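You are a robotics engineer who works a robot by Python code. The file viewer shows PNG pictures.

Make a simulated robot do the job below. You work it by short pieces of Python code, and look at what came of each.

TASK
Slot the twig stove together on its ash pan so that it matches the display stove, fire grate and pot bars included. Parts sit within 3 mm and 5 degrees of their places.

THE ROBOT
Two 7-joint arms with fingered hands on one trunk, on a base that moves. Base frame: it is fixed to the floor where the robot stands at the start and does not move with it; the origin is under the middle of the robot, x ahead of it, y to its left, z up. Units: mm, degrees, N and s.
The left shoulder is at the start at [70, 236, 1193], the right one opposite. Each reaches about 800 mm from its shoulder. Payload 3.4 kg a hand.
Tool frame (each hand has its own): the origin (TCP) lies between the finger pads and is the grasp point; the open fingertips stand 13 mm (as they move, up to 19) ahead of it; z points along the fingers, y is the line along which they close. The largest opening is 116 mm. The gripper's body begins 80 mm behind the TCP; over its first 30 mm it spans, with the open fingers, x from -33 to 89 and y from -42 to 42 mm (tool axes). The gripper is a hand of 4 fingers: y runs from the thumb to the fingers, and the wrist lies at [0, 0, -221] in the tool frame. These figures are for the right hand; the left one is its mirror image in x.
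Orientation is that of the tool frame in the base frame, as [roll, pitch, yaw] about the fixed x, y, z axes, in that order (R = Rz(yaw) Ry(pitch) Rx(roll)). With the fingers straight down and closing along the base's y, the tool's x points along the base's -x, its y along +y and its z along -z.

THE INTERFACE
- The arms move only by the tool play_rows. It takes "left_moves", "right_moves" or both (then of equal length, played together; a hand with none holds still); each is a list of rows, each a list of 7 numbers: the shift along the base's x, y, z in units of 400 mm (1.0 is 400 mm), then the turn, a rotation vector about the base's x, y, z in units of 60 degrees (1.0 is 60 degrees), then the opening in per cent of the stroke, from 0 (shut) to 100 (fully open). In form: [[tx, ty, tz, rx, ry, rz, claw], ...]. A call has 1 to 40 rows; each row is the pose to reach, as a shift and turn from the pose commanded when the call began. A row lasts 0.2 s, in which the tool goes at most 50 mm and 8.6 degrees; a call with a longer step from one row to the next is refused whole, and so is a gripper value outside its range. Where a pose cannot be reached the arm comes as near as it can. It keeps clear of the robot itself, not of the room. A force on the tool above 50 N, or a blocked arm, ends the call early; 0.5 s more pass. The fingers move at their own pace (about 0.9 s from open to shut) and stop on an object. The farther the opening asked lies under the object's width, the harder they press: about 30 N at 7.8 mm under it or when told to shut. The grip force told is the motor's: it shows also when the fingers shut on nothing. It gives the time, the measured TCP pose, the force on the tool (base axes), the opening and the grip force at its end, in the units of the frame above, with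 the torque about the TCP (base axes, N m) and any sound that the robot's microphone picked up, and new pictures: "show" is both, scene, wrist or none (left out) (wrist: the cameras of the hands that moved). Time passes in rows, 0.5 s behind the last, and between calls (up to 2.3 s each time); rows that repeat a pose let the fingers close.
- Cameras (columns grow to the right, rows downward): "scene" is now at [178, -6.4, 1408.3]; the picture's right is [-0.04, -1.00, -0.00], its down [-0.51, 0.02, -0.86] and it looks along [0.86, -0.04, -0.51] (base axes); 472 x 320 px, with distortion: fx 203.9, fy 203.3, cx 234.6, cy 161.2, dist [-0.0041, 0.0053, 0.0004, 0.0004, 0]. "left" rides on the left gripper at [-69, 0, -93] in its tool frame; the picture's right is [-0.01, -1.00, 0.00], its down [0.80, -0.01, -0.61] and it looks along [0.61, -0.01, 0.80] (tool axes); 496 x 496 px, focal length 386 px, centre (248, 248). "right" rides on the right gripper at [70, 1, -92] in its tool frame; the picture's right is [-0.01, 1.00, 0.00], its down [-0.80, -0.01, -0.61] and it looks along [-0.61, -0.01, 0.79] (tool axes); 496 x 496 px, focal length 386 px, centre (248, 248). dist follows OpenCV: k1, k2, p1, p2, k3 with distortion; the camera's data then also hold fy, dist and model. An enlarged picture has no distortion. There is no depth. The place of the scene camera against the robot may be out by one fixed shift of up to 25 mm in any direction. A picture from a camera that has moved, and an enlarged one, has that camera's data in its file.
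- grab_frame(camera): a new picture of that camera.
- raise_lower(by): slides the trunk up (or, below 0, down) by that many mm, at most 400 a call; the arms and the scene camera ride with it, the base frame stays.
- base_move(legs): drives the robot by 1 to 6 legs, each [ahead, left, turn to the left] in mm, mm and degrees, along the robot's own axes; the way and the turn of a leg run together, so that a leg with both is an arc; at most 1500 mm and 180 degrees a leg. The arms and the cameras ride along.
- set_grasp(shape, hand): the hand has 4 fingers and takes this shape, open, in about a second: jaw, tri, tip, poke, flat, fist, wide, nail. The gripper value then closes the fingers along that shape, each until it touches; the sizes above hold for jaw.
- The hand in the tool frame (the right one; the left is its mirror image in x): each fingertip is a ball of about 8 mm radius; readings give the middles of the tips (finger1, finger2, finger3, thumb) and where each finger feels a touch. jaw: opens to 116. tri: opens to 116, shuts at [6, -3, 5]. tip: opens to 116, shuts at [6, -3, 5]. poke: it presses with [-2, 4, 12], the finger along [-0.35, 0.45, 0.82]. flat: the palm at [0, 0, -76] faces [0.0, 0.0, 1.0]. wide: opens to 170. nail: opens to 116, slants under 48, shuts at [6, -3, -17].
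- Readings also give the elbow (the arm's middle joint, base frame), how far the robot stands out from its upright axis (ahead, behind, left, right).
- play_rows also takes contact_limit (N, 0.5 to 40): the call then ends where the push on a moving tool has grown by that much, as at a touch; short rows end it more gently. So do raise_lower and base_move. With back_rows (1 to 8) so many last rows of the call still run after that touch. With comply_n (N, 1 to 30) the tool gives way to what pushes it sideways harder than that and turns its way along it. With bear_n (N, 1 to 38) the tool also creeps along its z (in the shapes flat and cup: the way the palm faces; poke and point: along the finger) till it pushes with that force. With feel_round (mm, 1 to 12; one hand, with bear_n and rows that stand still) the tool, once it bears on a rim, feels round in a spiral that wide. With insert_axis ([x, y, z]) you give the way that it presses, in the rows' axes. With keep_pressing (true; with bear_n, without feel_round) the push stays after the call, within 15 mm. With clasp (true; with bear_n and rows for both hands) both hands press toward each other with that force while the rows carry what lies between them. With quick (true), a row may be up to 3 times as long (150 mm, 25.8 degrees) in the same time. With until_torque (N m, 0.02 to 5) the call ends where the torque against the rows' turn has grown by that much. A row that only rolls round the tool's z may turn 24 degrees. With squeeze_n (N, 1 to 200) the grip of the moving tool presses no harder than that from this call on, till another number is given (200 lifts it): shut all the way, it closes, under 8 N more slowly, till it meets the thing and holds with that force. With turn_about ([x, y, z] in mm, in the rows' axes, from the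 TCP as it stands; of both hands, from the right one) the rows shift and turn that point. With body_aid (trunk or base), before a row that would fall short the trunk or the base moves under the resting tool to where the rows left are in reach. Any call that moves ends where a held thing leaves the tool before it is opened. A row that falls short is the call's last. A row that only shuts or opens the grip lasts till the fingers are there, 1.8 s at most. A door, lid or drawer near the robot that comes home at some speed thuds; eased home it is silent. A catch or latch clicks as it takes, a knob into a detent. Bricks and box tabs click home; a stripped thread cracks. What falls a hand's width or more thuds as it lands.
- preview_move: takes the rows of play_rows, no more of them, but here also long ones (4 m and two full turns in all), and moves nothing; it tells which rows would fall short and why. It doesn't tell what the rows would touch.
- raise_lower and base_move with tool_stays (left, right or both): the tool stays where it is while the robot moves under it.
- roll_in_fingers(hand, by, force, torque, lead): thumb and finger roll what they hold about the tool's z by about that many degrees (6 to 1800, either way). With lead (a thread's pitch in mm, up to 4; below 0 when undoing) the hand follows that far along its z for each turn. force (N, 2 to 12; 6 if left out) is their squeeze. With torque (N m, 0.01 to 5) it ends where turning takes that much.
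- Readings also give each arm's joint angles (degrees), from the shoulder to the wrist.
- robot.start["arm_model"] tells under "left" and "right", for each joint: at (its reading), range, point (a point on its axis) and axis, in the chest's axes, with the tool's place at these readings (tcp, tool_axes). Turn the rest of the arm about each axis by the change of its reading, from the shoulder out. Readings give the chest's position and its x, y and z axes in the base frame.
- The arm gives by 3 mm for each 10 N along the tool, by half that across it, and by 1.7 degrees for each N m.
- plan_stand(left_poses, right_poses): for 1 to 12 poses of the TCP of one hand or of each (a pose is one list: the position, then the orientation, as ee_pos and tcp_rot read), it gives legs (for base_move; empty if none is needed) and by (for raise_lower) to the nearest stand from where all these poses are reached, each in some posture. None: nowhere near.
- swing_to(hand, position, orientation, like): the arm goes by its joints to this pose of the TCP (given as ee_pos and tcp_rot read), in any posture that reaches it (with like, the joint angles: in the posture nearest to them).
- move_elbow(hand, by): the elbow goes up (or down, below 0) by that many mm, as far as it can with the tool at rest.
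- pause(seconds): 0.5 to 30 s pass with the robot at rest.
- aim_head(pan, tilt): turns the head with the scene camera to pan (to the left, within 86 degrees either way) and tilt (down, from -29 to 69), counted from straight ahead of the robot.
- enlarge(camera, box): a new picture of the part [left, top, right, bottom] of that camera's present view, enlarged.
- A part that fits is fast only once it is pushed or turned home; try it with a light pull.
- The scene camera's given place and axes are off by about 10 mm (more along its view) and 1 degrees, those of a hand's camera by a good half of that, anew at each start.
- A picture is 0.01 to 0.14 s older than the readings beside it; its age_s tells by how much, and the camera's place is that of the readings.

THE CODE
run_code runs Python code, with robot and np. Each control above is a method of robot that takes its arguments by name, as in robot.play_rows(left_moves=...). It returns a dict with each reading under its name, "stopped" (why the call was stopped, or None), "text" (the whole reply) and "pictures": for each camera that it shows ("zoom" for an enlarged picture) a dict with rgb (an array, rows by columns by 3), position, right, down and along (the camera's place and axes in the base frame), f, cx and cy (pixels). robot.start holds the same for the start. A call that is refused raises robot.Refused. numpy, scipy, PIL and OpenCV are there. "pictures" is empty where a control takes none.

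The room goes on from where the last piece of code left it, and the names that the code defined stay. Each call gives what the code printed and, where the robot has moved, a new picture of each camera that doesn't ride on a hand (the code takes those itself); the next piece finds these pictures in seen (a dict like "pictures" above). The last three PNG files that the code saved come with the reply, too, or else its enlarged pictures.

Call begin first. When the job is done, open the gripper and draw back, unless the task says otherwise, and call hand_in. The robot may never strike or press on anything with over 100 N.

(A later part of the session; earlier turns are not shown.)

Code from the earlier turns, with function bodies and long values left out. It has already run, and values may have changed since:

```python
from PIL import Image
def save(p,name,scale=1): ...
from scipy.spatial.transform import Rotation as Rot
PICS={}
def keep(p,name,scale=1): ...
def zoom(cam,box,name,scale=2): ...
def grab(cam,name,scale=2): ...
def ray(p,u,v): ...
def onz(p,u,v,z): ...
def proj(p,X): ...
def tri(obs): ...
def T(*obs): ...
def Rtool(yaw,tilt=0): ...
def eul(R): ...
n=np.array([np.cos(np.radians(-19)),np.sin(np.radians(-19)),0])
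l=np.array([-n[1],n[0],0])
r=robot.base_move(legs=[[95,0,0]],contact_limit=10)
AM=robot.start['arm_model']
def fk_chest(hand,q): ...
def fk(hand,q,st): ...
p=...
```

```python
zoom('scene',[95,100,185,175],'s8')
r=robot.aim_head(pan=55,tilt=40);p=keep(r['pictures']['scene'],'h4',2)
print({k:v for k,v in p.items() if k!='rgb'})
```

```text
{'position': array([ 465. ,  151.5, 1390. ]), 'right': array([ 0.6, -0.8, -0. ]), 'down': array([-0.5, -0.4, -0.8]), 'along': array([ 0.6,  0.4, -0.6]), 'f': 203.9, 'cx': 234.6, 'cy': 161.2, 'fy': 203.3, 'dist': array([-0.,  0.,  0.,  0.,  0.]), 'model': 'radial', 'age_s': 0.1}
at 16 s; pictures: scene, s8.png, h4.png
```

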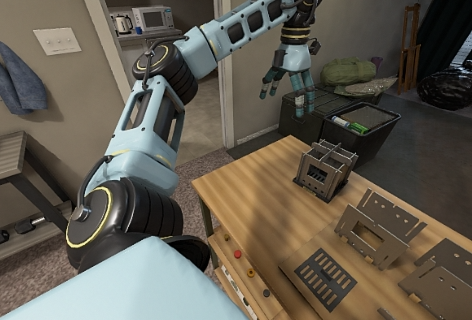

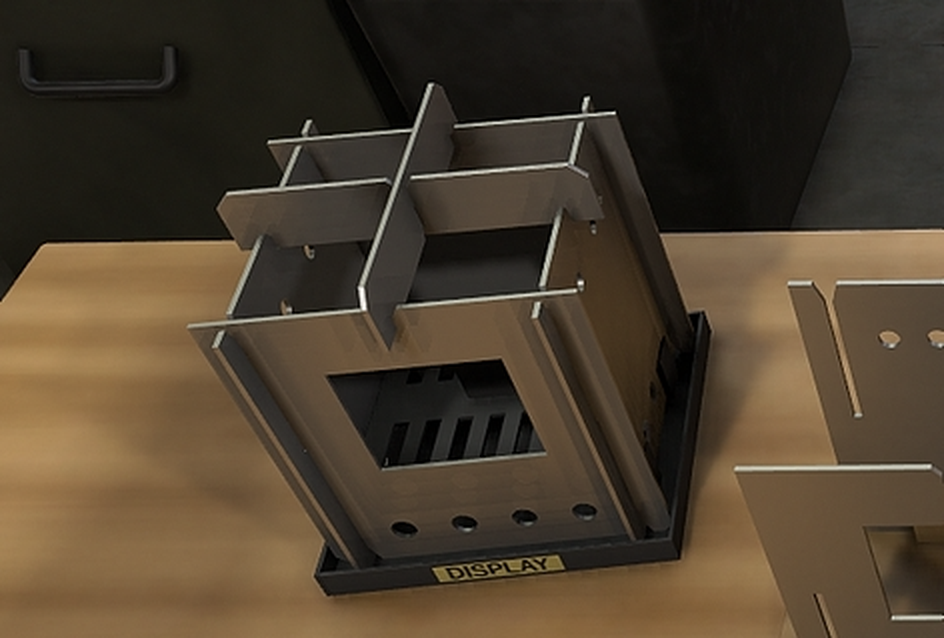

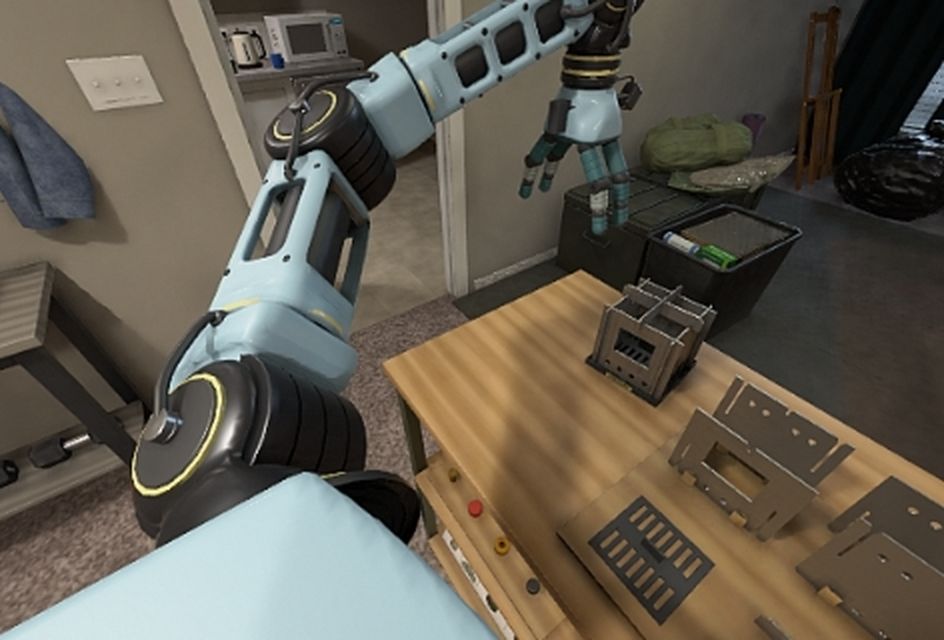

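```python
def W(d,la,z): return d*n+la*l+np.array([0,0,z],float)
def toW(X): X=np.asarray(X); return np.stack([X@n,X@l,X[...,2]],-1)
ST=dict(robot.start)
def upd(r):
    for k,v in r.items():
        if k not in('pictures','text'): ST[k]=v
    return r
upd(r)
def pose(h): return np.array(ST[h+'_ee_pos'],float),Rot.from_euler('xyz',ST[h+'_tcp_rot'],degrees=True)
CLAW={'left':100,'right':100}
def mkrows(dp,drv,claw,step=35,astep=6,hold=0):
    k=int(max(1,np.ceil(np.linalg.norm(dp)/step),np.ceil(np.degrees(np.linalg.norm(drv))/astep)))
    rows=[list(map(float,np.r_[np.array(dp)*i/k/400,np.degrees(drv)*i/k/60,claw])) for i in range(1,k+1)]
    return rows+[rows[-1]]*hold
def brief(h,r=None):
    r=r or ST
    print(h,'W',toW(np.array(r[h+'_ee_pos'])),'rot',r[h+'_tcp_rot'],'F',toW(np.array(r[h+'_wrist_force'])),'T',np.round(toW(np.array(r[h+'_torque'])),2).tolist(),'open',r[h+'_opening'],'grip',r[h+'_grip_force'],'q',r[h+'_joint angles'],'stop:',r.get('stopped'))
def rel(h,dp=(0,0,0),drv=(0,0,0),claw=None,step=35,astep=6,hold=0,check=False,quiet=False,**kw):
    if claw is not None: CLAW[h]=claw
    rows=mkrows(np.array(dp,float),np.array(drv,float),CLAW[h],step,astep,hold)
    if check:
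        t=robot.preview_move(**{h+'_moves':rows})['text']
        if not t.startswith('every row'): print('PREVIEW:',t); return None
    r=upd(robot.play_rows(**{h+'_moves':rows},**kw))
    if not quiet or r['stopped']: brief(h)
    for line in r['text'].split('\n'):
        if any(w in line for w in ('sound','short','heard','click','thud','left the')): print('  !!',line)
    return r
def goto(h,pos,R=None,check=True,**kw):
    p0,R0=pose(h)
    drv=np.zeros(3) if R is None else (R*R0.inv()).as_rotvec()
    return rel(h,np.array(pos)-p0,drv,check=check,**kw)
def Rt(yaw,pitch=0,roll=0):
    # yaw relative to table; pitch about tool y, roll about tool x
    return Rot.from_euler('z',yaw-19,degrees=True)*Rot.from_euler('xyz',[180,0,180],degrees=True)*Rot.from_euler('y',pitch,degrees=True)*Rot.from_euler('x',roll,degrees=True)
R=Rt(0,-35);print(toW(R.apply([0,0,1])),toW(R.apply([.61,0,.8])))
for nm,uv in dict(c=(400,178),a=(189,328),b=(616,114)).items(): print(toW(onz(PICS['s8'],uv[0]/2,uv[1]/2,985)))
```

```text
[ 0.6  0.  -0.8] [-0.  0. -1.]
[951.  517.9 985. ]
[868.6 561.6 985. ]
[990.8 448.2 985. ]
at 16 s; pictures: none, as the robot has not moved
```

```python
goto('left',W(915,490,1120),Rt(0,-37))
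grab('left','l1',2)
zoom('left',[128,108,368,348],'l2')
```

```text
left W [ 912.1  489.  1120. ] rot [180.0, 36.6, 161.1] F [-0.8  0.5 -0.3] T [0.02, 0.02, -0.01] open 115.9 grip 0.1 q [108.2, 54.3, -96.1, 89.5, -101.5, 69.1, -51.7] stop: None
at 18 s; pictures: scene, l1.png, l2.png
```

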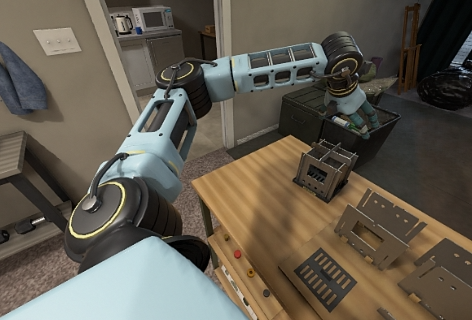

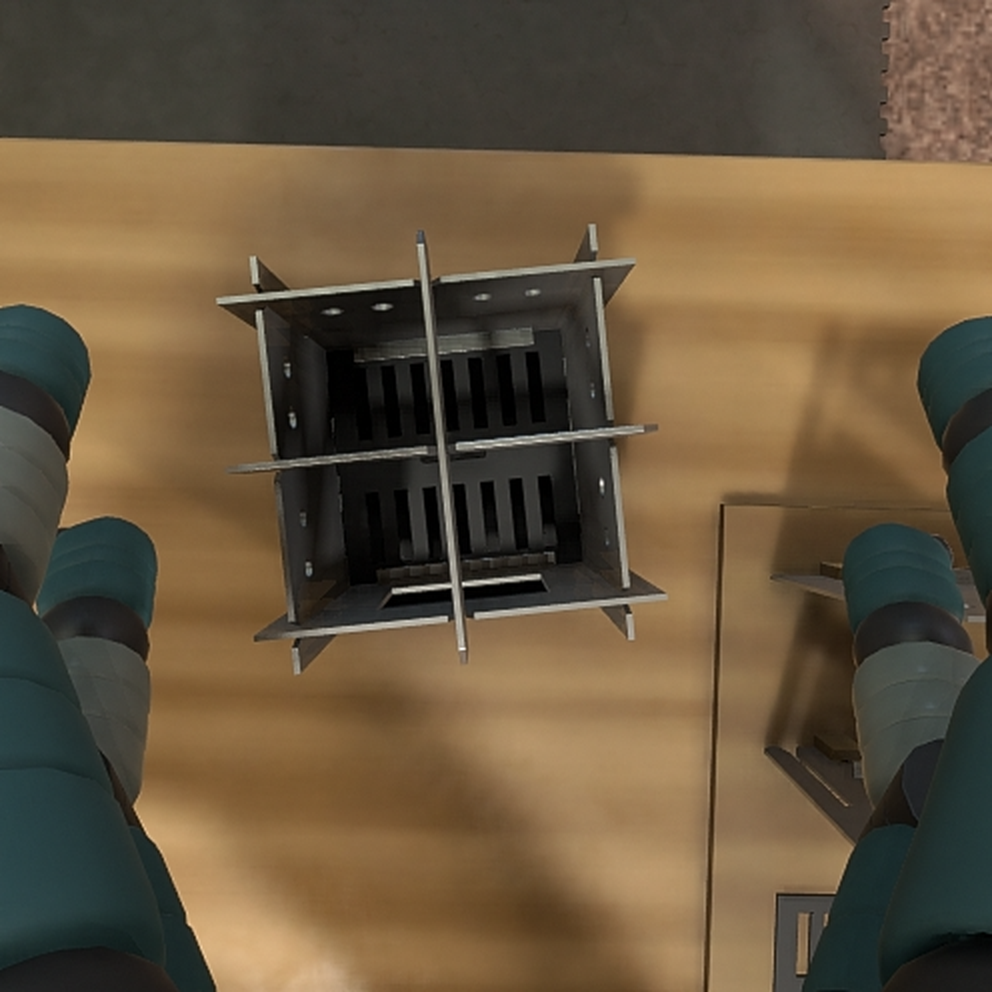

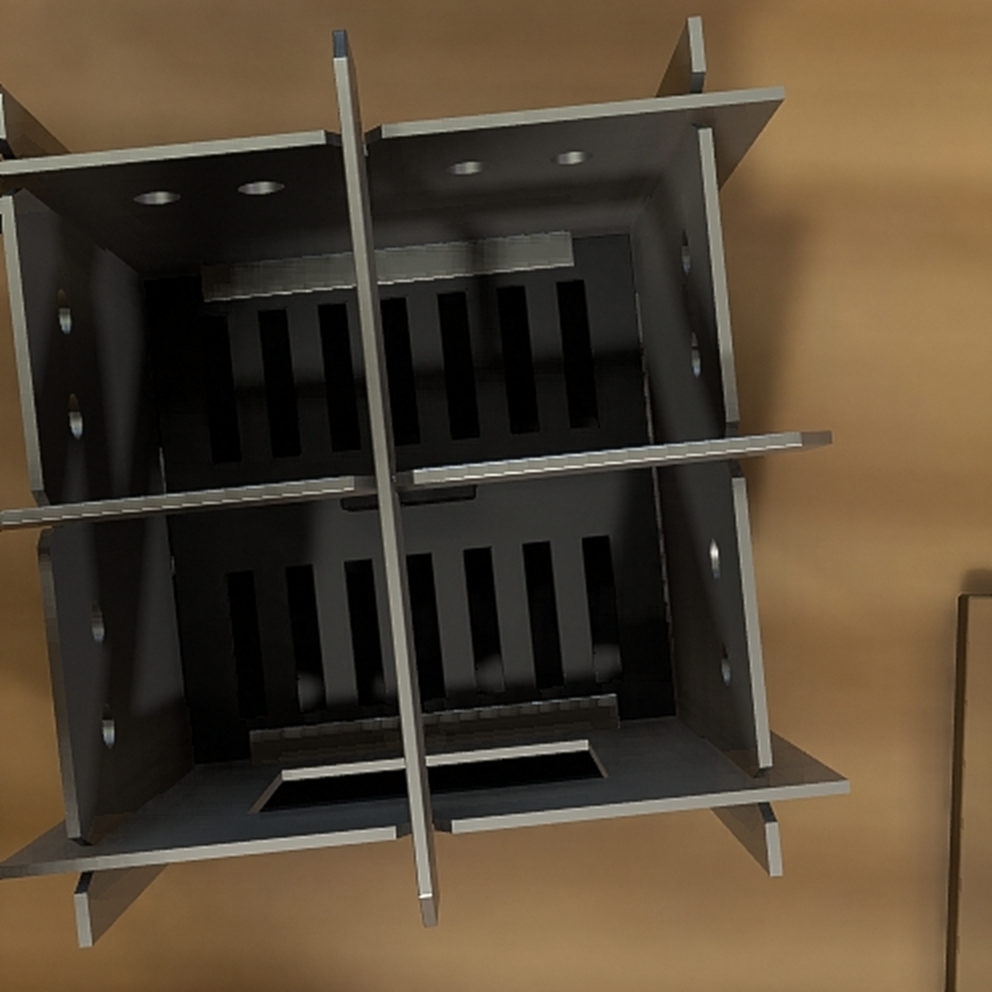

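```python
goto('left',W(930,290,1120),Rt(0,-30))
grab('left','l3',2)
zoom('left',[128,108,368,348],'l4')
```

```text
left W [ 930.2  289.5 1121.6] rot [179.9, 30.6, 161.1] F [ 0.2 -0.8 -0.1] T [-0.02, 0.0, -0.01] open 115.9 grip 0.1 q [107.9, 19.8, -95.8, 68.5, -97.8, 76.5, -39.3] stop: None
at 21 s; pictures: scene, l3.png, l4.png
```

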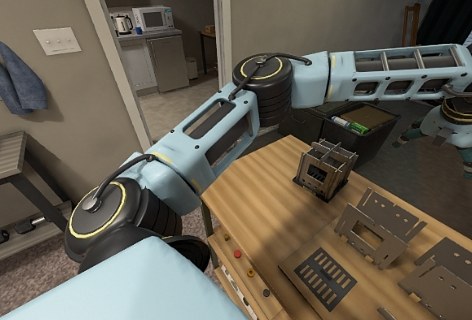

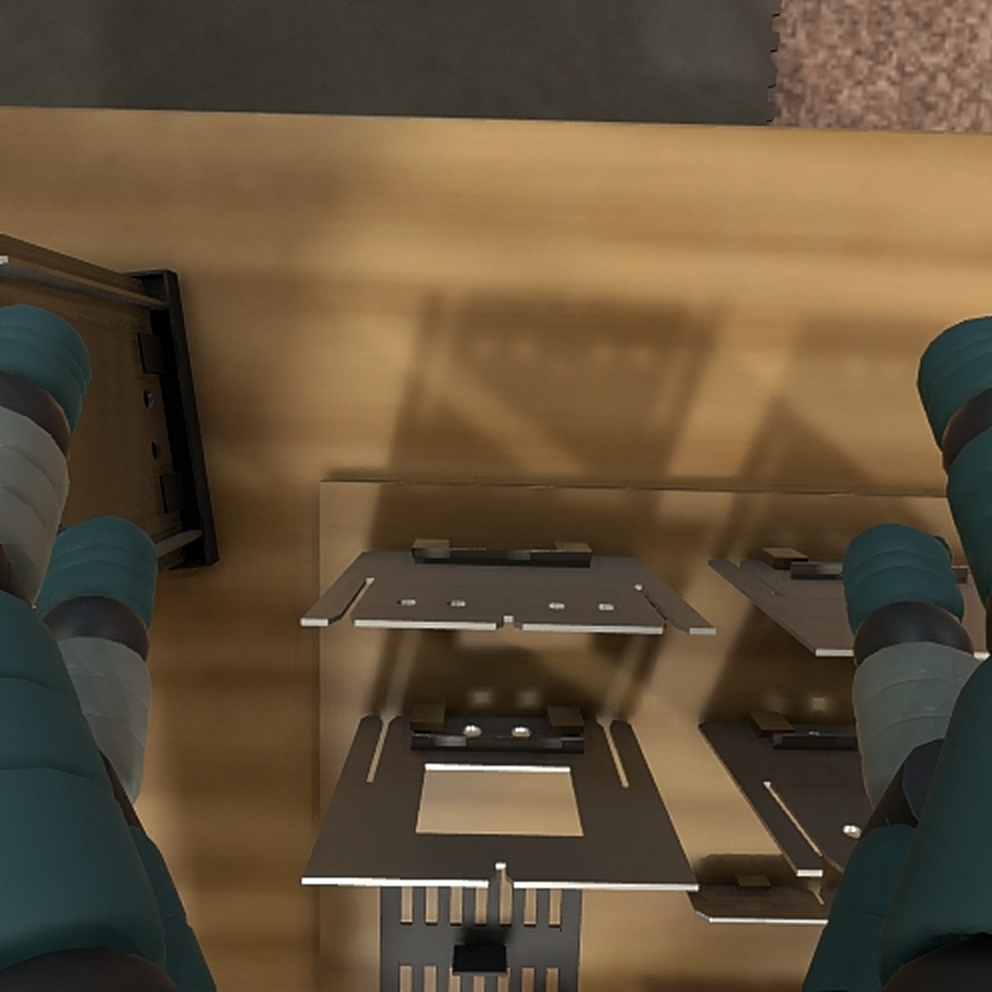

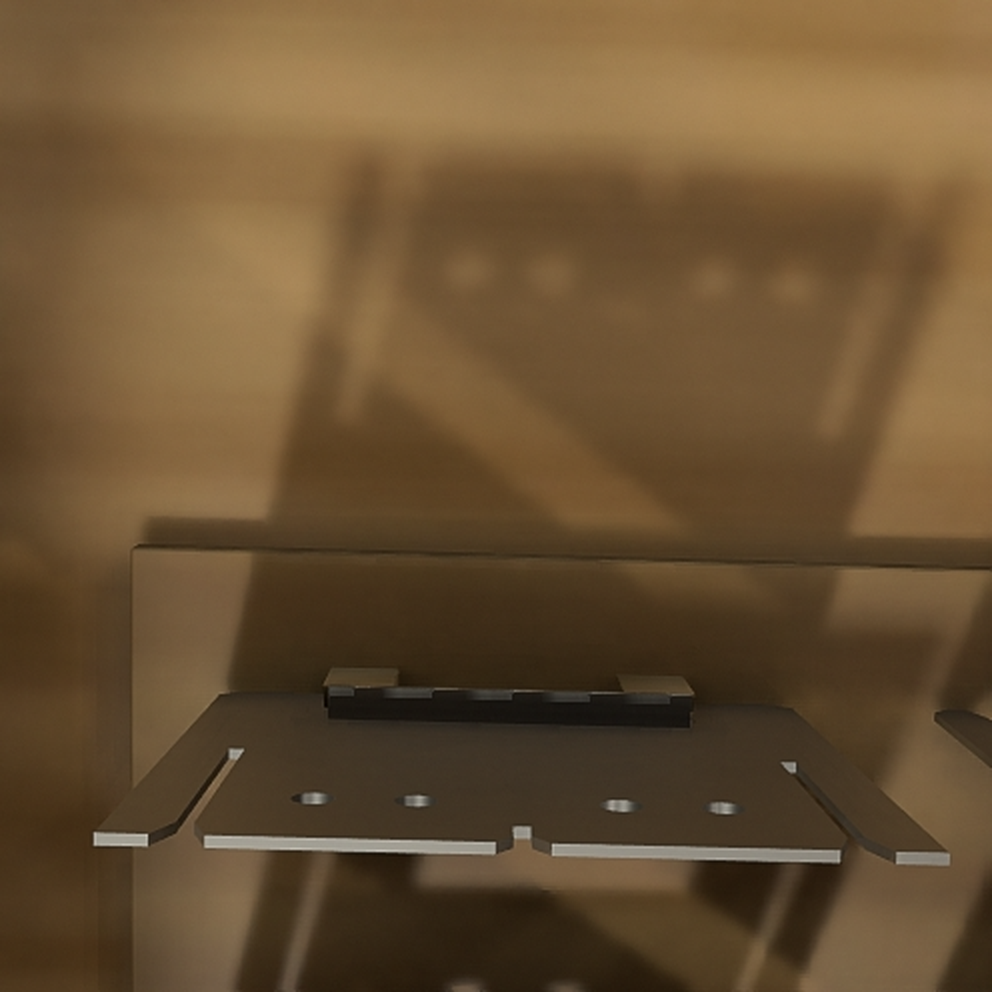

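```python
goto('left',W(720,420,1200),Rt(0,-20))
r=upd(robot.base_move(legs=[[-90,0,0],[0,70,0],[0,0,35]]));print(r['stopped'],r['robot x, y, heading'],toW(np.array(r['chest position'])))
c,s=np.cos(np.radians(35)),np.sin(np.radians(35))
r=upd(robot.base_move(legs=[[50*c,-50*s,0]],contact_limit=10));print(r['stopped'],r['robot x, y, heading'],toW(np.array(r['chest position'])))
r=upd(robot.aim_head(pan=-55,tilt=50));keep(r['pictures']['scene'],'h5',2)
print(r['text'])
```

```text
left W [ 720.   420.2 1198.9] rot [180.0, 19.7, 160.5] F [0.7 0.1 0. ] T [-0.0, 0.01, 0.01] open 115.9 grip 0.1 q [123.8, 57.8, -88.2, 112.3, -77.9, 99.8, -34.3] stop: None
None [259.6, 193.6, 15.2] [ 184.1  267.5 1193.2]
None [304.5, 184.7, 15.5] [ 233.6  269.2 1193.9]
clock: 31.2
left_ee_pos: [679.4, 511.3, 1198.6]
left_tcp_rot: [179.8, 19.7, -164.6]
left_wrist_force: [-0.4, 0.3, -0.1]
left_torque: [0.01, -0.06, -0.02]
left_opening: 115.9
left_grip_force: 0.1
left_shape: jaw
left_fingertips: [[-18.7, 65.9, 4.2], [18.3, 66.5, 5.0], [19.6, -66.0, 4.9], [-19.2, -66.0, 4.2]]
left_joint angles: [123.9, 57.8, -88.2, 112.4, -77.8, 99.9, -34.3]
left_elbow: [389.0, 667.5, 1293.3]
right_ee_pos: [750.4, 7.6, 1183.1]
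right_tcp_rot: [179.9, 0.0, -164.6]
right_wrist_force: [0.4, 0.1, 0.1]
right_torque: [-0.01, -0.03, 0.03]
right_opening: 116.2
right_grip_force: 0.0
right_shape: jaw
right_fingertips: [[17.9, 66.4, 4.7], [-19.0, 65.9, 5.9], [-18.8, -66.2, 5.1], [19.3, -66.0, 4.7]]
right_joint angles: [-4.0, 134.3, 24.7, 110.2, -42.7, 88.7, 121.5]
right_elbow: [525.8, -202.5, 1390.8]
trunk travel left (down, up): [-700.0, 240.0]
robot x, y, heading: [304.4, 184.7, 15.5]
stands out: [498.0, 263.0, 517.0, 501.0]
chest position: [308.4, 177.6, 1194.6]
chest axes: [[0.9637, 0.2671, -0.002], [-0.2671, 0.9637, 0.0001], [0.002, 0.0005, 1.0]]
head pan, tilt: [-54.9, 50.0]
stops so far: 1
at 31 s; pictures: scene, h5.png
```

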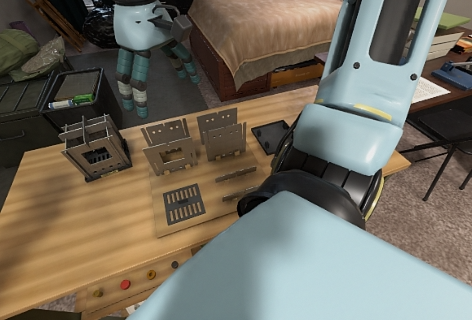

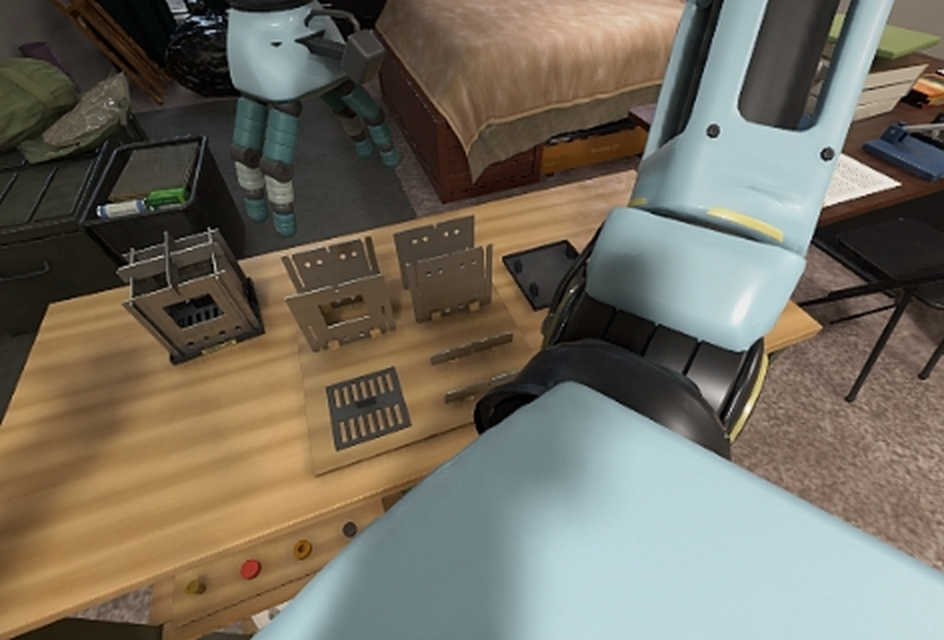

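```python
CAMR=np.array([70,1,-92.]);ALR=np.array([-.61,-.01,.79]);ALR/=np.linalg.norm(ALR)
def lookpos(target,R,dist,cam=CAMR,al=ALR):
    return np.array(target)-R.apply(al)*dist-R.apply(cam)
def snap(h,name,box=None,scale=2):
    p=zoom(h,box,name,scale) if box is not None else grab(h,name,scale)
    p['hand']=h;p['tp'],p['tR']=pose(h);return p
G=W(700,318,862)
R=Rt(90,-20);print(toW(R.apply([0,0,1])),toW(R.apply(ALR)),toW(lookpos(G,R,280)))
R=Rt(90,20);print(toW(R.apply([0,0,1])),toW(R.apply(ALR)),toW(lookpos(G,R,280)))
goto('right',lookpos(G,R,290),R)
snap('right','c0')
```

```text
[-0.   0.3 -0.9] [ 0.   0.8 -0.5] [698.2 178.7 949.2]
[-0.  -0.3 -0.9] [ 0.   0.3 -1. ] [ 698.2  267.3 1018.4]
right W [ 694.6  262.4 1029.2] rot [179.8, -19.8, -109.0] F [-0.2 -0.5 -0.4] T [-0.0, -0.02, 0.04] open 116.2 grip 0.1 q [-39.8, 135.9, 40.3, 116.6, -63.7, 87.7, 86.3] stop: None
at 35 s; pictures: scene, c0.png
```

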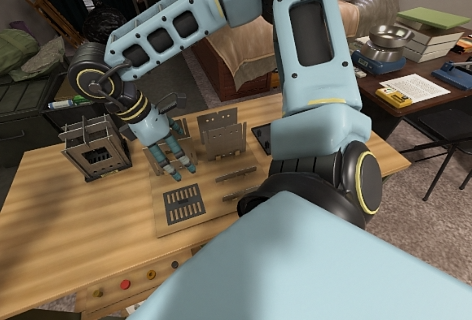

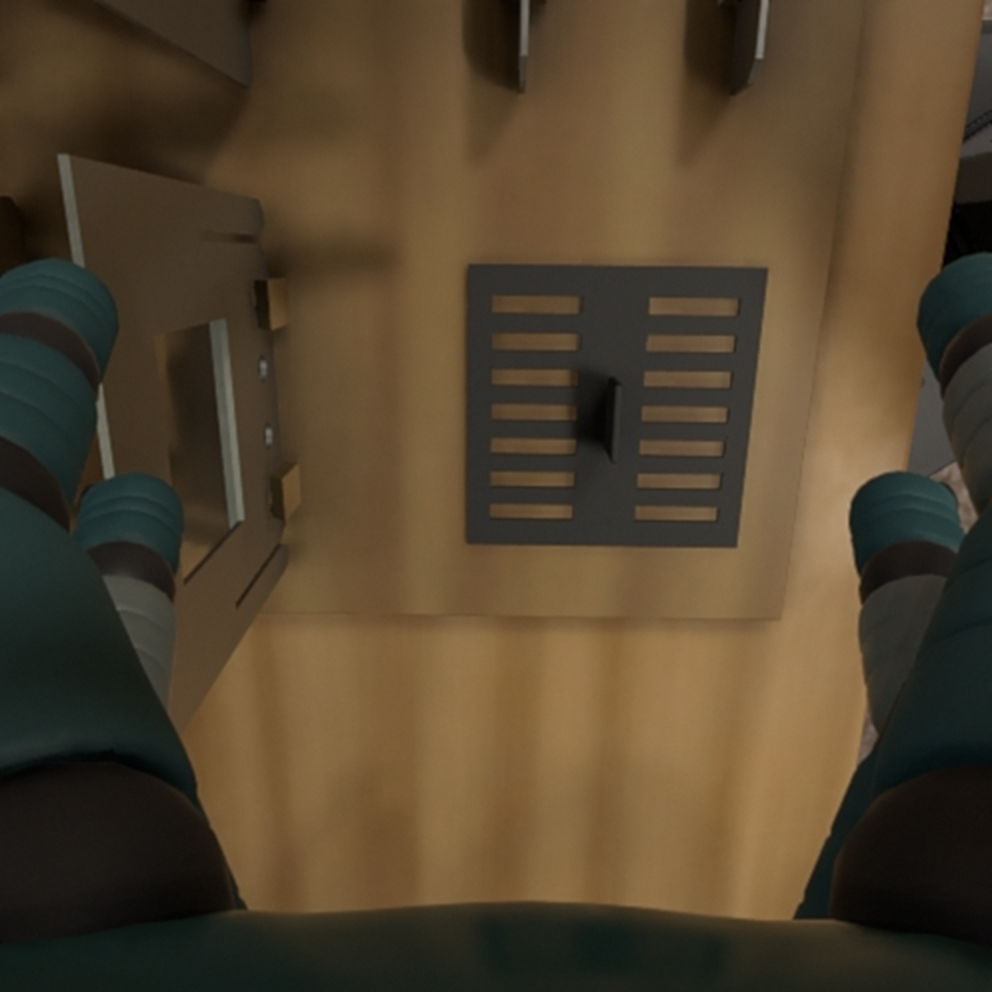

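```python
p=PICS['c0']
print(toW(onz(p,303,206,862)),toW(onz(p,32,78,985)),toW(onz(p,130,100,862)))
G=onz(p,303,206,862)
views=[(90,30,310,(0,0)),(135,25,315,(0,0)),(180,30,310,(0,0)),(225,25,315,(0,0)),(270,25,315,(0,0)),(270,5,345,(0,30)),(180,10,340,(30,0))]
for i,(yw,pt,ds,of) in enumerate(views):
    R=Rt(yw,pt);P=lookpos(G+W(of[0],of[1],0),R,ds);print(toW(P))
    if P[2]<1040: P[2]=1040
    r=goto('right',P,R)
    if r is None or r['stopped']: break
    robot.pause(seconds=.5)
    snap('right','c%d'%(i+1))
```

```text
[654.7 283.  862. ] [773.4 209.7 985. ] [773.4 210.  862. ]
[ 652.6  256.2 1054.5]
right W [ 654.   255.3 1053.3] rot [-179.5, -30.0, -109.0] F [ 0.1  0.  -0.2] T [-0.03, 0.04, -0.03] open 116.2 grip 0.1 q [-41.4, 141.5, 46.3, 119.0, -58.7, 97.1, 94.1] stop: None
[ 684.7  250.  1056.3]
right W [ 683.3  251.3 1055.1] rot [179.7, -25.0, -64.0] F [0.  0.2 0.3] T [0.03, 0.02, 0.02] open 116.2 grip 0.1 q [-37.1, 129.7, 48.7, 131.8, -77.7, 94.0, 56.8] stop: None
[ 681.5  280.9 1054.5]
right W [ 682.6  280.5 1056.9] rot [179.9, -29.6, -21.4] F [0.6 0.7 0.2] T [-0.02, -0.03, 0.0] open 116.2 grip 0.1 q [-33.9, 123.3, 48.8, 144.0, -93.7, 85.5, 25.1] stop: None
[ 687.7  313.  1056.3]
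PREVIEW: right hand would fall short: row 2, 3, 4 (row 2: joint 4 at its end (1 is at the shoulder); short by 1.0 mm and 3.0 degrees; another posture of the arm reaches the last pose; with body_aid the robot looks for a place from which the rows are in reach)
right fingertips at the last pose, as now bent (base frame): [[800.0, 21.0, 1060.0], [769.0, 6.0, 1044.0], [711.0, 125.0, 1044.0], [742.0, 140.0, 1060.0]]
at 41 s; pictures: scene, c1.png, c2.png, c3.png
```

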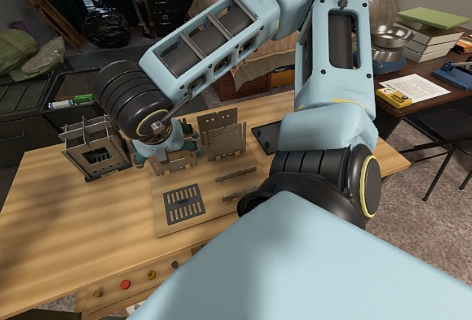

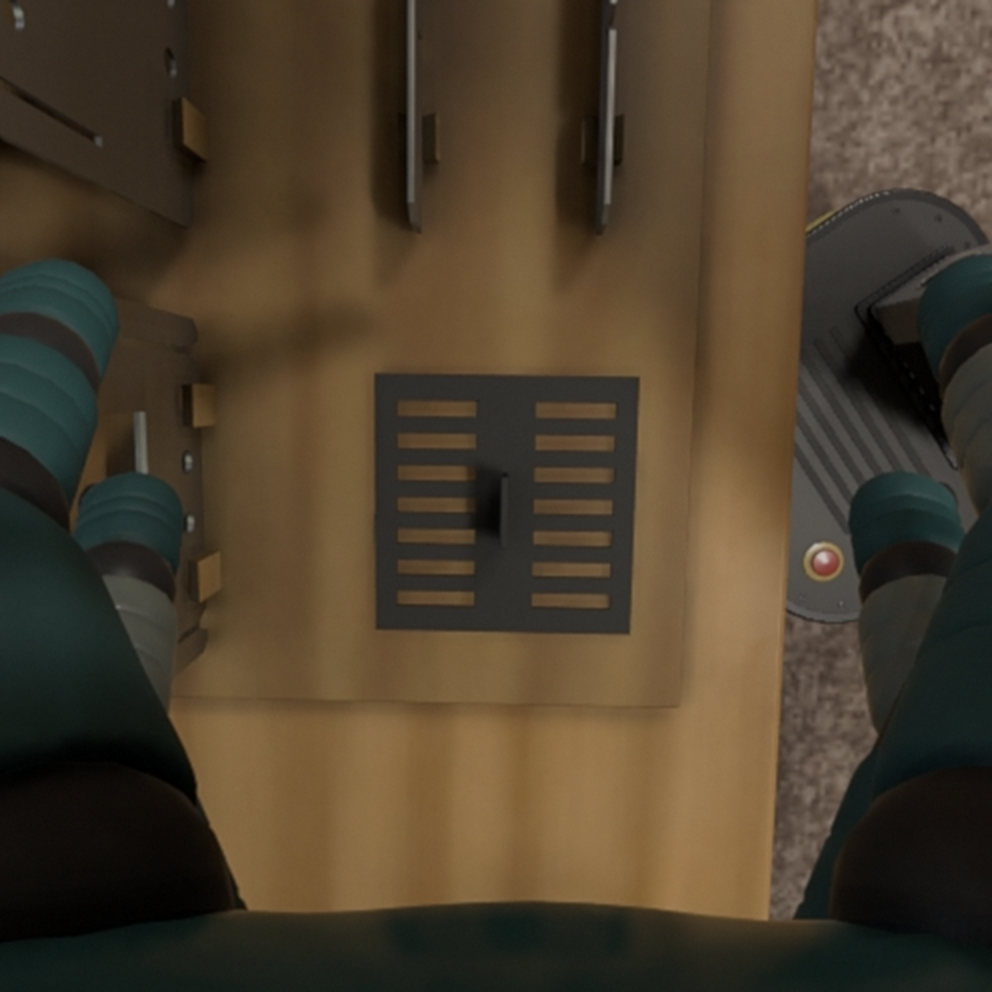

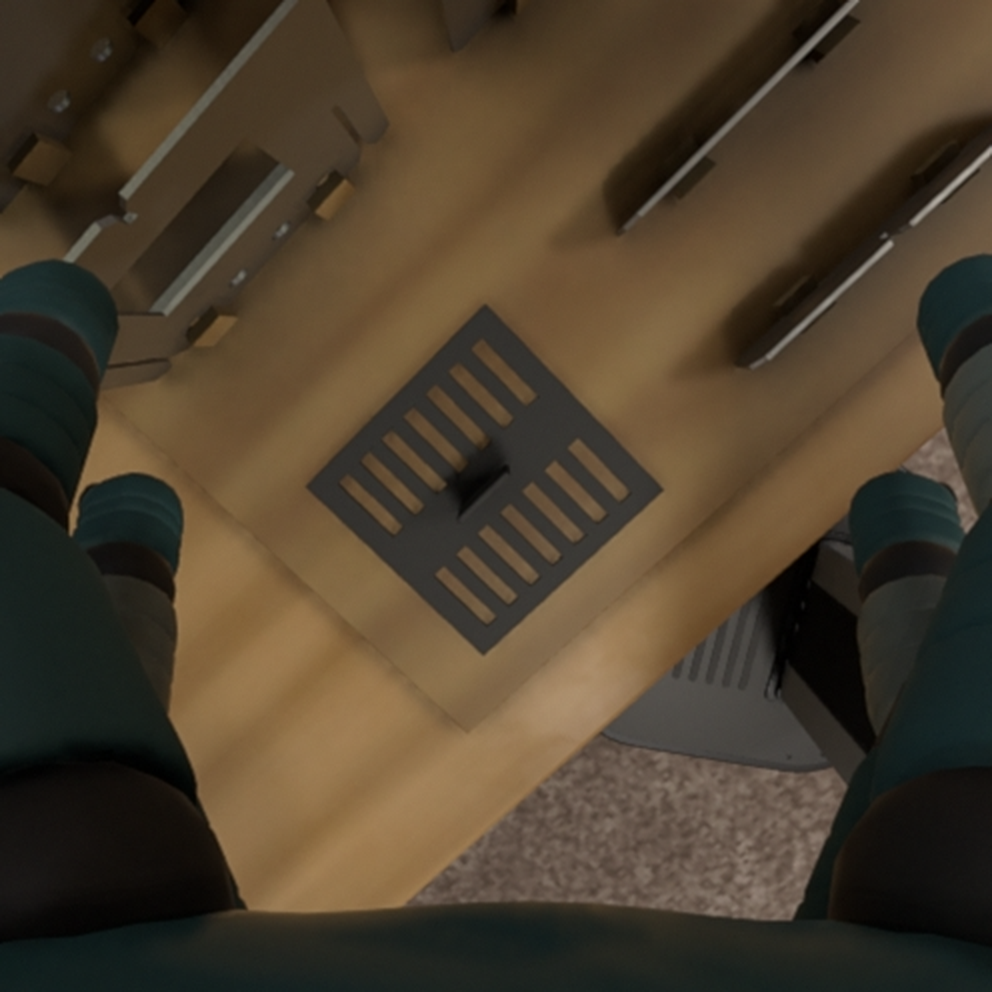

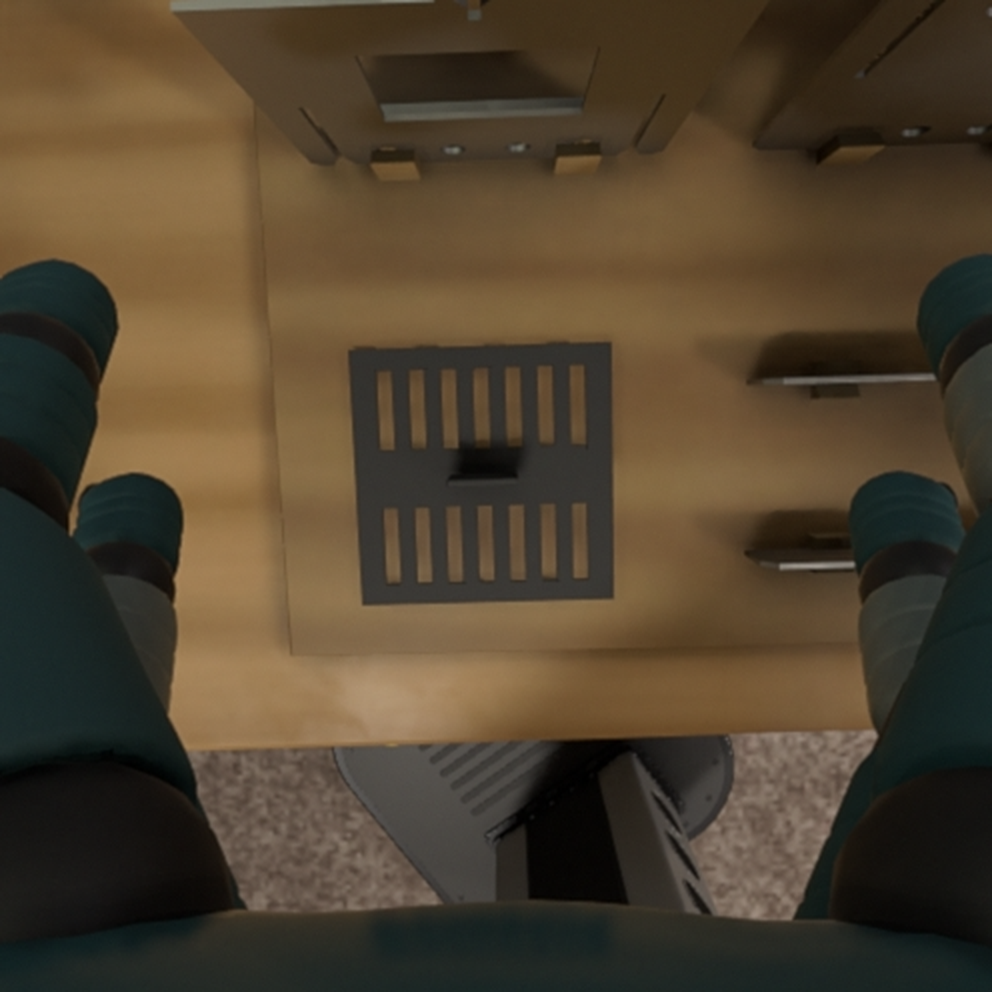

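```python
def snap(h,name,box=None,scale=2,wait=0):
    if wait: upd(robot.pause(seconds=wait))
    p=zoom(h,box,name,scale) if box is not None else grab(h,name,scale)
    p['hand']=h;p['tp'],p['tR']=pose(h);return p
views=[(180,8,350,(0,0)),(225,5,360,(0,0)),(270,5,360,(0,0)),(200,10,340,(50,-30)),(130,10,340,(0,50)),(90,10,340,(-40,-30)),(45,20,320,(0,0)),(10,25,320,(0,0))]
k=4
for i,(yw,pt,ds,of) in enumerate(views):
    R=Rt(yw,pt);P=lookpos(G+W(of[0],of[1],0),R,ds)
    if P[2]<1045: P[2]=1045
    print(toW(P))
    r=goto('right',P,R)
    if r is None: continue
    if r['stopped']: break
    snap('right','c%d'%k,wait=.5);k+=1
def sheet(names,out,cols=3,sz=400):
    ims=[Image.fromarray(PICS[x]['rgb'].astype(np.uint8)).resize((sz,sz)) for x in names]
    S=Image.new('RGB',(cols*sz,sz*((len(ims)+cols-1)//cols)))
    for i,im in enumerate(ims): S.paste(im,((i%cols)*sz,(i//cols)*sz))
    S.save(out)
import os
for i in range(4,k): os.remove('c%d.png'%i)
sheet(['c%d'%i for i in range(4,k)],'sheet.png')
```

```text
[ 771.5  280.5 1065.2]
right W [ 772.2  281.1 1063.8] rot [-179.6, -8.2, -18.9] F [ 0.9  0.2 -0.7] T [0.01, -0.05, 0.01] open 116.2 grip 0.0 q [-40.7, 119.2, 49.1, 112.8, -76.2, 83.5, -11.9] stop: None
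[ 750.3  374.9 1067.3]
right W [ 750.7  374.8 1070.1] rot [179.8, -4.9, 25.7] F [ 0.5  0.3 -0.3] T [0.0, -0.01, -0.02] open 116.2 grip 0.1 q [-50.7, 135.0, 58.1, 101.5, -67.3, 79.4, -52.5] stop: None
[ 657.3  415.6 1067.3]
right W [ 658.3  416.5 1064.2] rot [179.6, -4.9, 71.3] F [ 0.8 -0.2  0.2] T [0.0, 0.02, -0.07] open 116.2 grip 0.1 q [-54.7, 139.9, 67.0, 110.5, -66.0, 77.5, -82.4] stop: None
[ 804.1  286.6 1060.3]
right W [ 803.6  285.7 1061.8] rot [-179.8, -10.0, 0.7] F [-0.7  0.4 -0.5] T [0.02, 0.01, 0.02] open 116.2 grip 0.0 q [-40.9, 119.5, 46.8, 108.1, -76.8, 78.8, -36.2] stop: None
[ 720.3  251.1 1060.3]
right W [ 720.3  254.1 1061.2] rot [179.9, -10.4, -68.8] F [ 0.4  0.8 -0.1] T [-0.02, 0.02, -0.02] open 116.2 grip 0.0 q [-31.9, 121.3, 41.8, 122.0, -72.3, 88.1, 44.1] stop: None
[ 612.3  148.1 1060.3]
PREVIEW: right hand would fall short: row 7 (row 7: joint 4 at its end (1 is at the shoulder); short by 24.0 mm and 6.0 degrees; the last pose is in reach with the trunk moved by -50.0 mm; with body_aid the robot looks for a place from which the rows are in reach)
right fingertips at the last pose, as now bent (base frame): [[557.0, -59.0, 1057.0], [569.0, -23.0, 1051.0], [694.0, -66.0, 1051.0], [682.0, -102.0, 1058.0]]
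[ 608.7  240.1 1056.5]
right W [ 606.6  236.8 1054.4] rot [-179.9, -19.8, -154.1] F [ 0.7  0.9 -0.7] T [-0.02, 0.0, -0.04] open 116.2 grip 0.0 q [-25.4, 127.4, 34.1, 128.8, -48.1, 87.0, 130.4] stop: None
[ 609.4  277.2 1061.2]
right W [ 610.9  277.9 1060.9] rot [-179.6, -25.1, 170.9] F [ 0.3 -0.1  0. ] T [0.0, 0.0, 0.03] open 116.2 grip 0.1 q [-28.5, 129.9, 32.3, 120.2, -37.0, 81.3, 154.7] stop: None
at 61 s; pictures: scene, sheet.png
```

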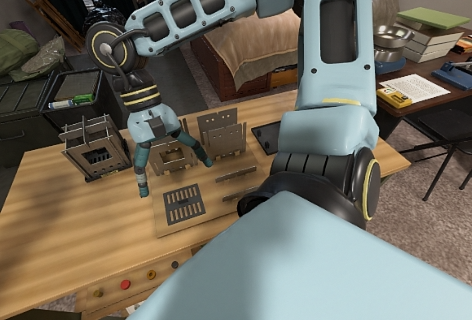

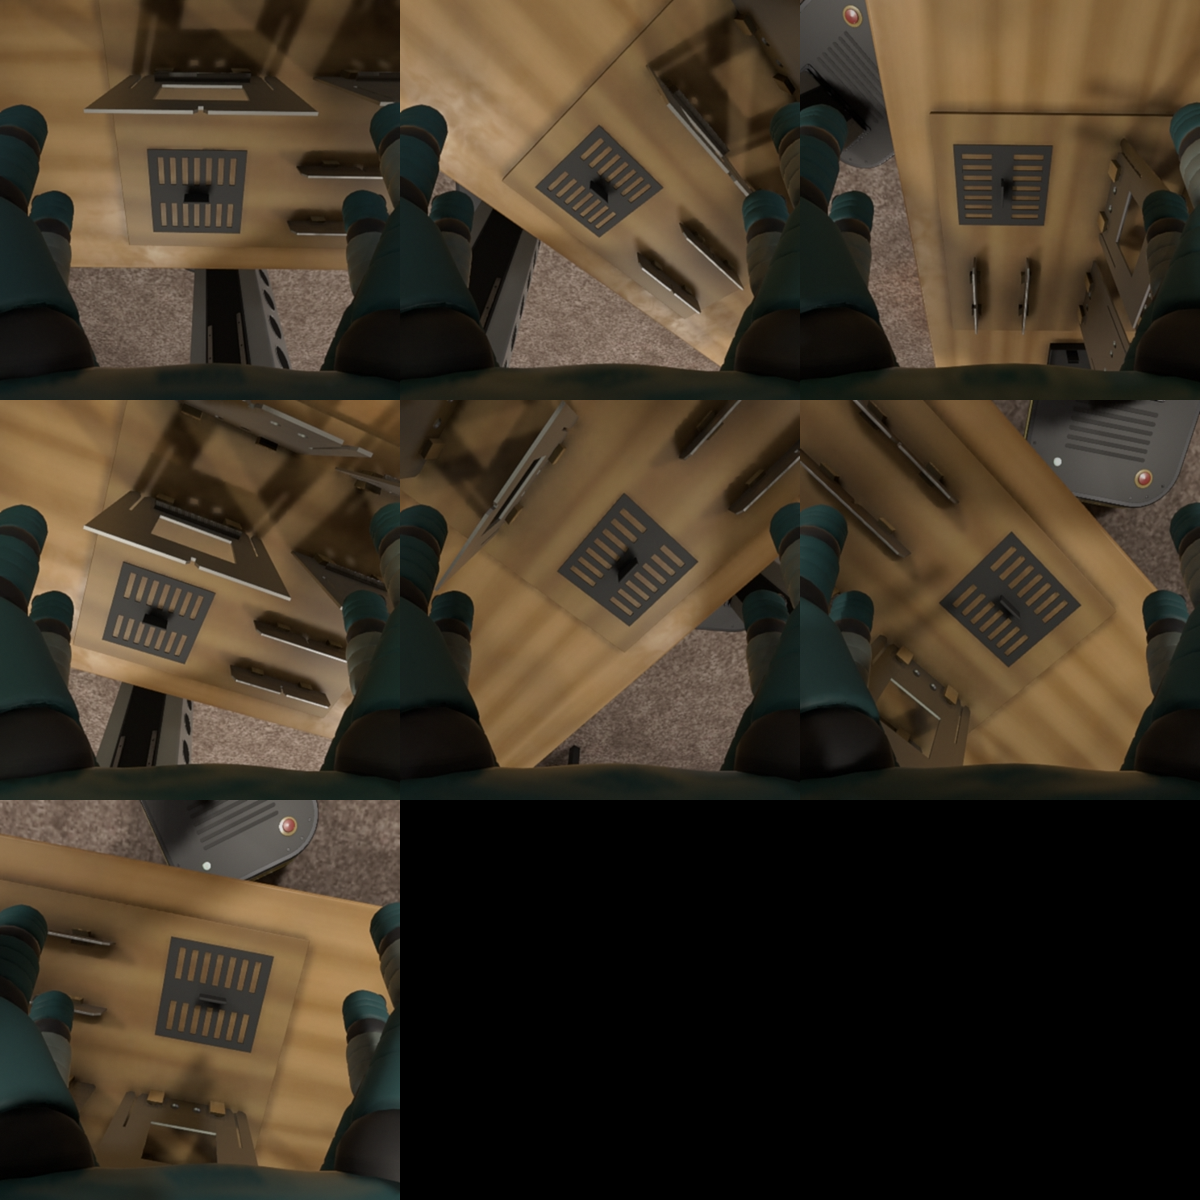

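```python
import cv2
from scipy.optimize import least_squares
def slots(p):
    im=p['rgb'].astype(np.float32)
    im=cv2.resize(im,None,fx=4,fy=4,interpolation=cv2.INTER_CUBIC)
    ch=im[...,0]-im[...,2]
    ch=cv2.GaussianBlur(ch,(0,0),2)
    m=(ch>24).astype(np.uint8)
    nn,lab,stt,cen=cv2.connectedComponentsWithStats(m)
    out=[]
    for i in range(1,nn):
        if 800<stt[i,4]<12000:
            uv=(cen[i]+.5)/4-.5
            X=onz(p,uv[0],uv[1],862)
            if np.linalg.norm(X-G)<70: out.append((uv,toW(X),stt[i,4]))
    return out
OBS={}
for i in range(11):
    s_=slots(PICS['c%d'%i]);
    Xs=np.array([x[1] for x in s_]);print(i,len(s_),Xs.mean(0),[x[2] for x in s_])
    if len(s_)==14:
        o=np.argsort(Xs[:,0]);a=o[:7][np.argsort(Xs[o[:7],1])];b=o[7:][np.argsort(Xs[o[7:],1])]
        OBS[i]=np.array([s_[j][0] for j in np.r_[a,b]])
```

```text
0 14 [653.9 283.1 862. ] [np.int32(6414), np.int32(6490), np.int32(6045), np.int32(6263), np.int32(5698), np.int32(5873), np.int32(5400), np.int32(5494), np.int32(5436), np.int32(5133), np.int32(5197), np.int32(5095), np.int32(5078), np.int32(5010)]
1 14 [651.7 283.  862. ] [np.int32(5099), np.int32(5313), np.int32(5059), np.int32(5190), np.int32(4700), np.int32(4938), np.int32(4474), np.int32(4788), np.int32(4608), np.int32(4679), np.int32(4511), np.int32(4672), np.int32(4525), np.int32(4586)]
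2 14 [660.6 283.3 862. ] [np.int32(5256), np.int32(4959), np.int32(4664), np.int32(4545), np.int32(4542), np.int32(4866), np.int32(4493), np.int32(4731), np.int32(4389), np.int32(4478), np.int32(4175), np.int32(4270), np.int32(4121), np.int32(4111)]
3 14 [664.6 286.5 862. ] [np.int32(5196), np.int32(5110), np.int32(5140), np.int32(5165), np.int32(4960), np.int32(5067), np.int32(5116), np.int32(4772), np.int32(4701), np.int32(4770), np.int32(4647), np.int32(4592), np.int32(4683), np.int32(4648)]
4 14 [667.3 287.9 862. ] [np.int32(3715), np.int32(3751), np.int32(3713), np.int32(3538), np.int32(3424), np.int32(3740), np.int32(3811), np.int32(2779), np.int32(2833), np.int32(2811), np.int32(3089), np.int32(2720), np.int32(2863), np.int32(3043)]
5 14 [666.1 296.3 862. ] [np.int32(4076), np.int32(3817), np.int32(3587), np.int32(3247), np.int32(3030), np.int32(3238), np.int32(3054), np.int32(3206), np.int32(2954), np.int32(2988), np.int32(2830), np.int32(2821), np.int32(2839), np.int32(2758)]
6 14 [660.  301.8 862. ] [np.int32(3925), np.int32(3905), np.int32(3383), np.int32(3480), np.int32(3309), np.int32(3228), np.int32(2878), np.int32(2804), np.int32(2813), np.int32(2539), np.int32(2635), np.int32(2669), np.int32(2667), np.int32(2526)]
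7 14 [671.6 292.1 862. ] [np.int32(3982), np.int32(3815), np.int32(3815), np.int32(3611), np.int32(3531), np.int32(3582), np.int32(3558), np.int32(3194), np.int32(3134), np.int32(2879), np.int32(2802), np.int32(2793), np.int32(3056), np.int32(2979)]
8 14 [659.1 282.6 862. ] [np.int32(5062), np.int32(4657), np.int32(4273), np.int32(4103), np.int32(4306), np.int32(4094), np.int32(4073), np.int32(3949), np.int32(3747), np.int32(3845), np.int32(3520), np.int32(3513), np.int32(3348), np.int32(3255)]
9 14 [648.6 289.  862. ] [np.int32(5110), np.int32(4907), np.int32(4530), np.int32(4400), np.int32(4429), np.int32(4252), np.int32(4195), np.int32(4080), np.int32(4211), np.int32(3989), np.int32(3867), np.int32(3815), np.int32(3817), np.int32(3669)]
10 14 [647.7 294.7 862. ] [np.int32(5262), np.int32(5240), np.int32(5109), np.int32(5041), np.int32(5068), np.int32(5052), np.int32(5065), np.int32(4598), np.int32(4602), np.int32(4394), np.int32(4378), np.int32(4481), np.int32(4495), np.int32(4530)]
at 61 s; pictures: none, as the robot has not moved
```

```python
def corr(p,c):
    # c: dx,dy,dz (camera axes, mm), rx,ry,rz (deg)
    q=dict(p)
    M=np.stack([p['right'],p['down'],p['along']],1)
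    U,_,Vt=np.linalg.svd(M);M=U@Vt
    q['position']=np.array(p['position'])+M@c[:3]
    M2=M@Rot.from_rotvec(np.radians(c[3:6])).as_matrix()
    q['right'],q['down'],q['along']=M2.T
    return q
def grid(g):
    d,la,z,yaw,a,b=g
    c_,s_=np.cos(np.radians(yaw)),np.sin(np.radians(yaw))
    return np.array([W(d+c_*x-s_*y,la+s_*x+c_*y,z) for x in(-a,a) for y in b*np.arange(-3,4)])
def res(x,ids):
    Xs=grid(x[6:12]);out=[]
    for i in ids:
        q=corr(PICS['c%d'%i],x[:6]);out.append((proj(q,Xs)-OBS[i]).ravel())
    return np.concatenate(out)
x0=np.r_[np.zeros(6),658,290,862,0,27,12.5]
for ids in (list(range(11)),list(range(4,11))):
    so=least_squares(res,x0,args=(ids,));print(np.round(so.x,2).tolist(),np.sqrt(np.mean(so.fun**2)))
    for i,e in zip(ids,so.fun.reshape(len(ids),14,2)): print(i,np.round(e.mean(0),2).tolist(),np.round(e.std(0),2).tolist())
    print(np.round(np.sqrt(np.diag(np.linalg.inv(so.jac.T@so.jac)))*np.sqrt(14*np.mean(so.fun**2)),2).tolist())
```

```text
[-8.52, 18.93, -3.36, 1.97, 0.82, -1.62, 656.8, 291.99, 856.33, 0.64, 28.42, 13.15] 0.8182676635720116
0 [0.76, 0.95] [0.54, 0.21]
1 [-1.31, 0.47] [0.36, 0.21]
2 [1.1, -0.18] [0.21, 0.23]
3 [-0.64, -0.46] [0.14, 0.23]
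4 [0.05, 0.11] [0.13, 0.45]
5 [0.62, -0.56] [0.3, 0.43]
6 [0.68, -0.58] [0.3, 0.43]
7 [0.05, 1.42] [0.24, 0.53]
8 [-0.58, 0.29] [0.42, 0.14]
9 [-0.05, -1.66] [0.17, 0.39]
10 [-0.64, 0.18] [0.22, 0.25]
[4.52, 6.23, 3.14, 1.13, 0.75, 0.62, 0.3, 0.29, 2.45, 0.67, 0.34, 0.17]
[-14.63, 8.19, -6.29, -0.08, 1.81, -2.0, 657.05, 291.89, 860.72, 1.33, 28.42, 13.15] 0.6430165414057142
4 [-0.09, 0.0] [0.21, 0.34]
5 [0.57, -0.66] [0.29, 0.2]
6 [0.71, -0.28] [0.37, 0.09]
7 [-0.47, 0.75] [0.33, 0.39]
8 [-0.09, 0.91] [0.36, 0.24]
9 [-0.1, -1.13] [0.2, 0.34]
10 [-0.49, 0.39] [0.14, 0.3]
[6.84, 6.83, 3.75, 1.26, 1.12, 0.51, 0.39, 0.31, 3.67, 0.64, 0.35, 0.17]
at 61 s; pictures: none, as the robot has not moved
```

```python
G=W(657,292,860)
def addview(name,P,R):
    r=goto('right',P,R,quiet=True)
    if r is None or r['stopped']: return False
    p=snap('right',name,wait=.7);os.remove(name+'.png');return True
vs=[(10,0,(640,292,1060)),(10,0,(640,292,960)),(10,0,(600,292,930)),(10,0,(640,330,930)),(45,0,(640,270,930)),(90,0,(657,285,925)),(90,0,(657,230,940)),(90,0,(675,280,1020)),(90,0,(660,280,1150)),(90,0,(660,200,1150)),(135,0,(680,280,1100)),(180,0,(680,292,1100)),(180,0,(665,292,945)),(225,0,(660,310,945)),(270,0,(657,305,930)),(270,0,(657,380,945)),(270,0,(657,320,1100))]
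k=11
for yw,pt,P in vs:
    if addview('c%d'%k,W(*P),Rt(yw,pt)): print(k,yw,P);k+=1
sheet(['c%d'%i for i in range(11,k)],'sheet.png',cols=5,sz=280)
```

```text
11 10 (640, 292, 1060)
12 10 (640, 292, 960)
PREVIEW: right hand would fall short: row 1, 2 (row 1: joint 2, 7 at its end (1 is at the shoulder); short by 14.0 mm and 0.0 degrees; another posture of the arm reaches the last pose; with body_aid the robot looks for a place from which the rows are in reach)
right fingertips at the last pose, as now bent (base frame): [[654.0, 150.0, 925.0], [691.0, 144.0, 925.0], [671.0, 13.0, 925.0], [633.0, 19.0, 925.0]]
PREVIEW: right hand would fall short: row 1, 2 (row 1: joint 2, 7 at its end (1 is at the shoulder); short by 8.0 mm and 0.0 degrees; another posture of the arm reaches the last pose; with body_aid the robot looks for a place from which the rows are in reach)
right fingertips at the last pose, as now bent (base frame): [[704.0, 172.0, 925.0], [742.0, 167.0, 925.0], [721.0, 36.0, 925.0], [683.0, 42.0, 925.0]]
13 45 (640, 270, 930)
14 90 (657, 285, 925)
15 90 (657, 230, 940)
16 90 (675, 280, 1020)
17 90 (660, 280, 1150)
18 90 (660, 200, 1150)
19 135 (680, 280, 1100)
20 180 (680, 292, 1100)
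21 180 (665, 292, 945)
22 225 (660, 310, 945)
23 270 (657, 305, 930)
24 270 (657, 380, 945)
25 270 (657, 320, 1100)
at 96 s; pictures: scene, sheet.png
```

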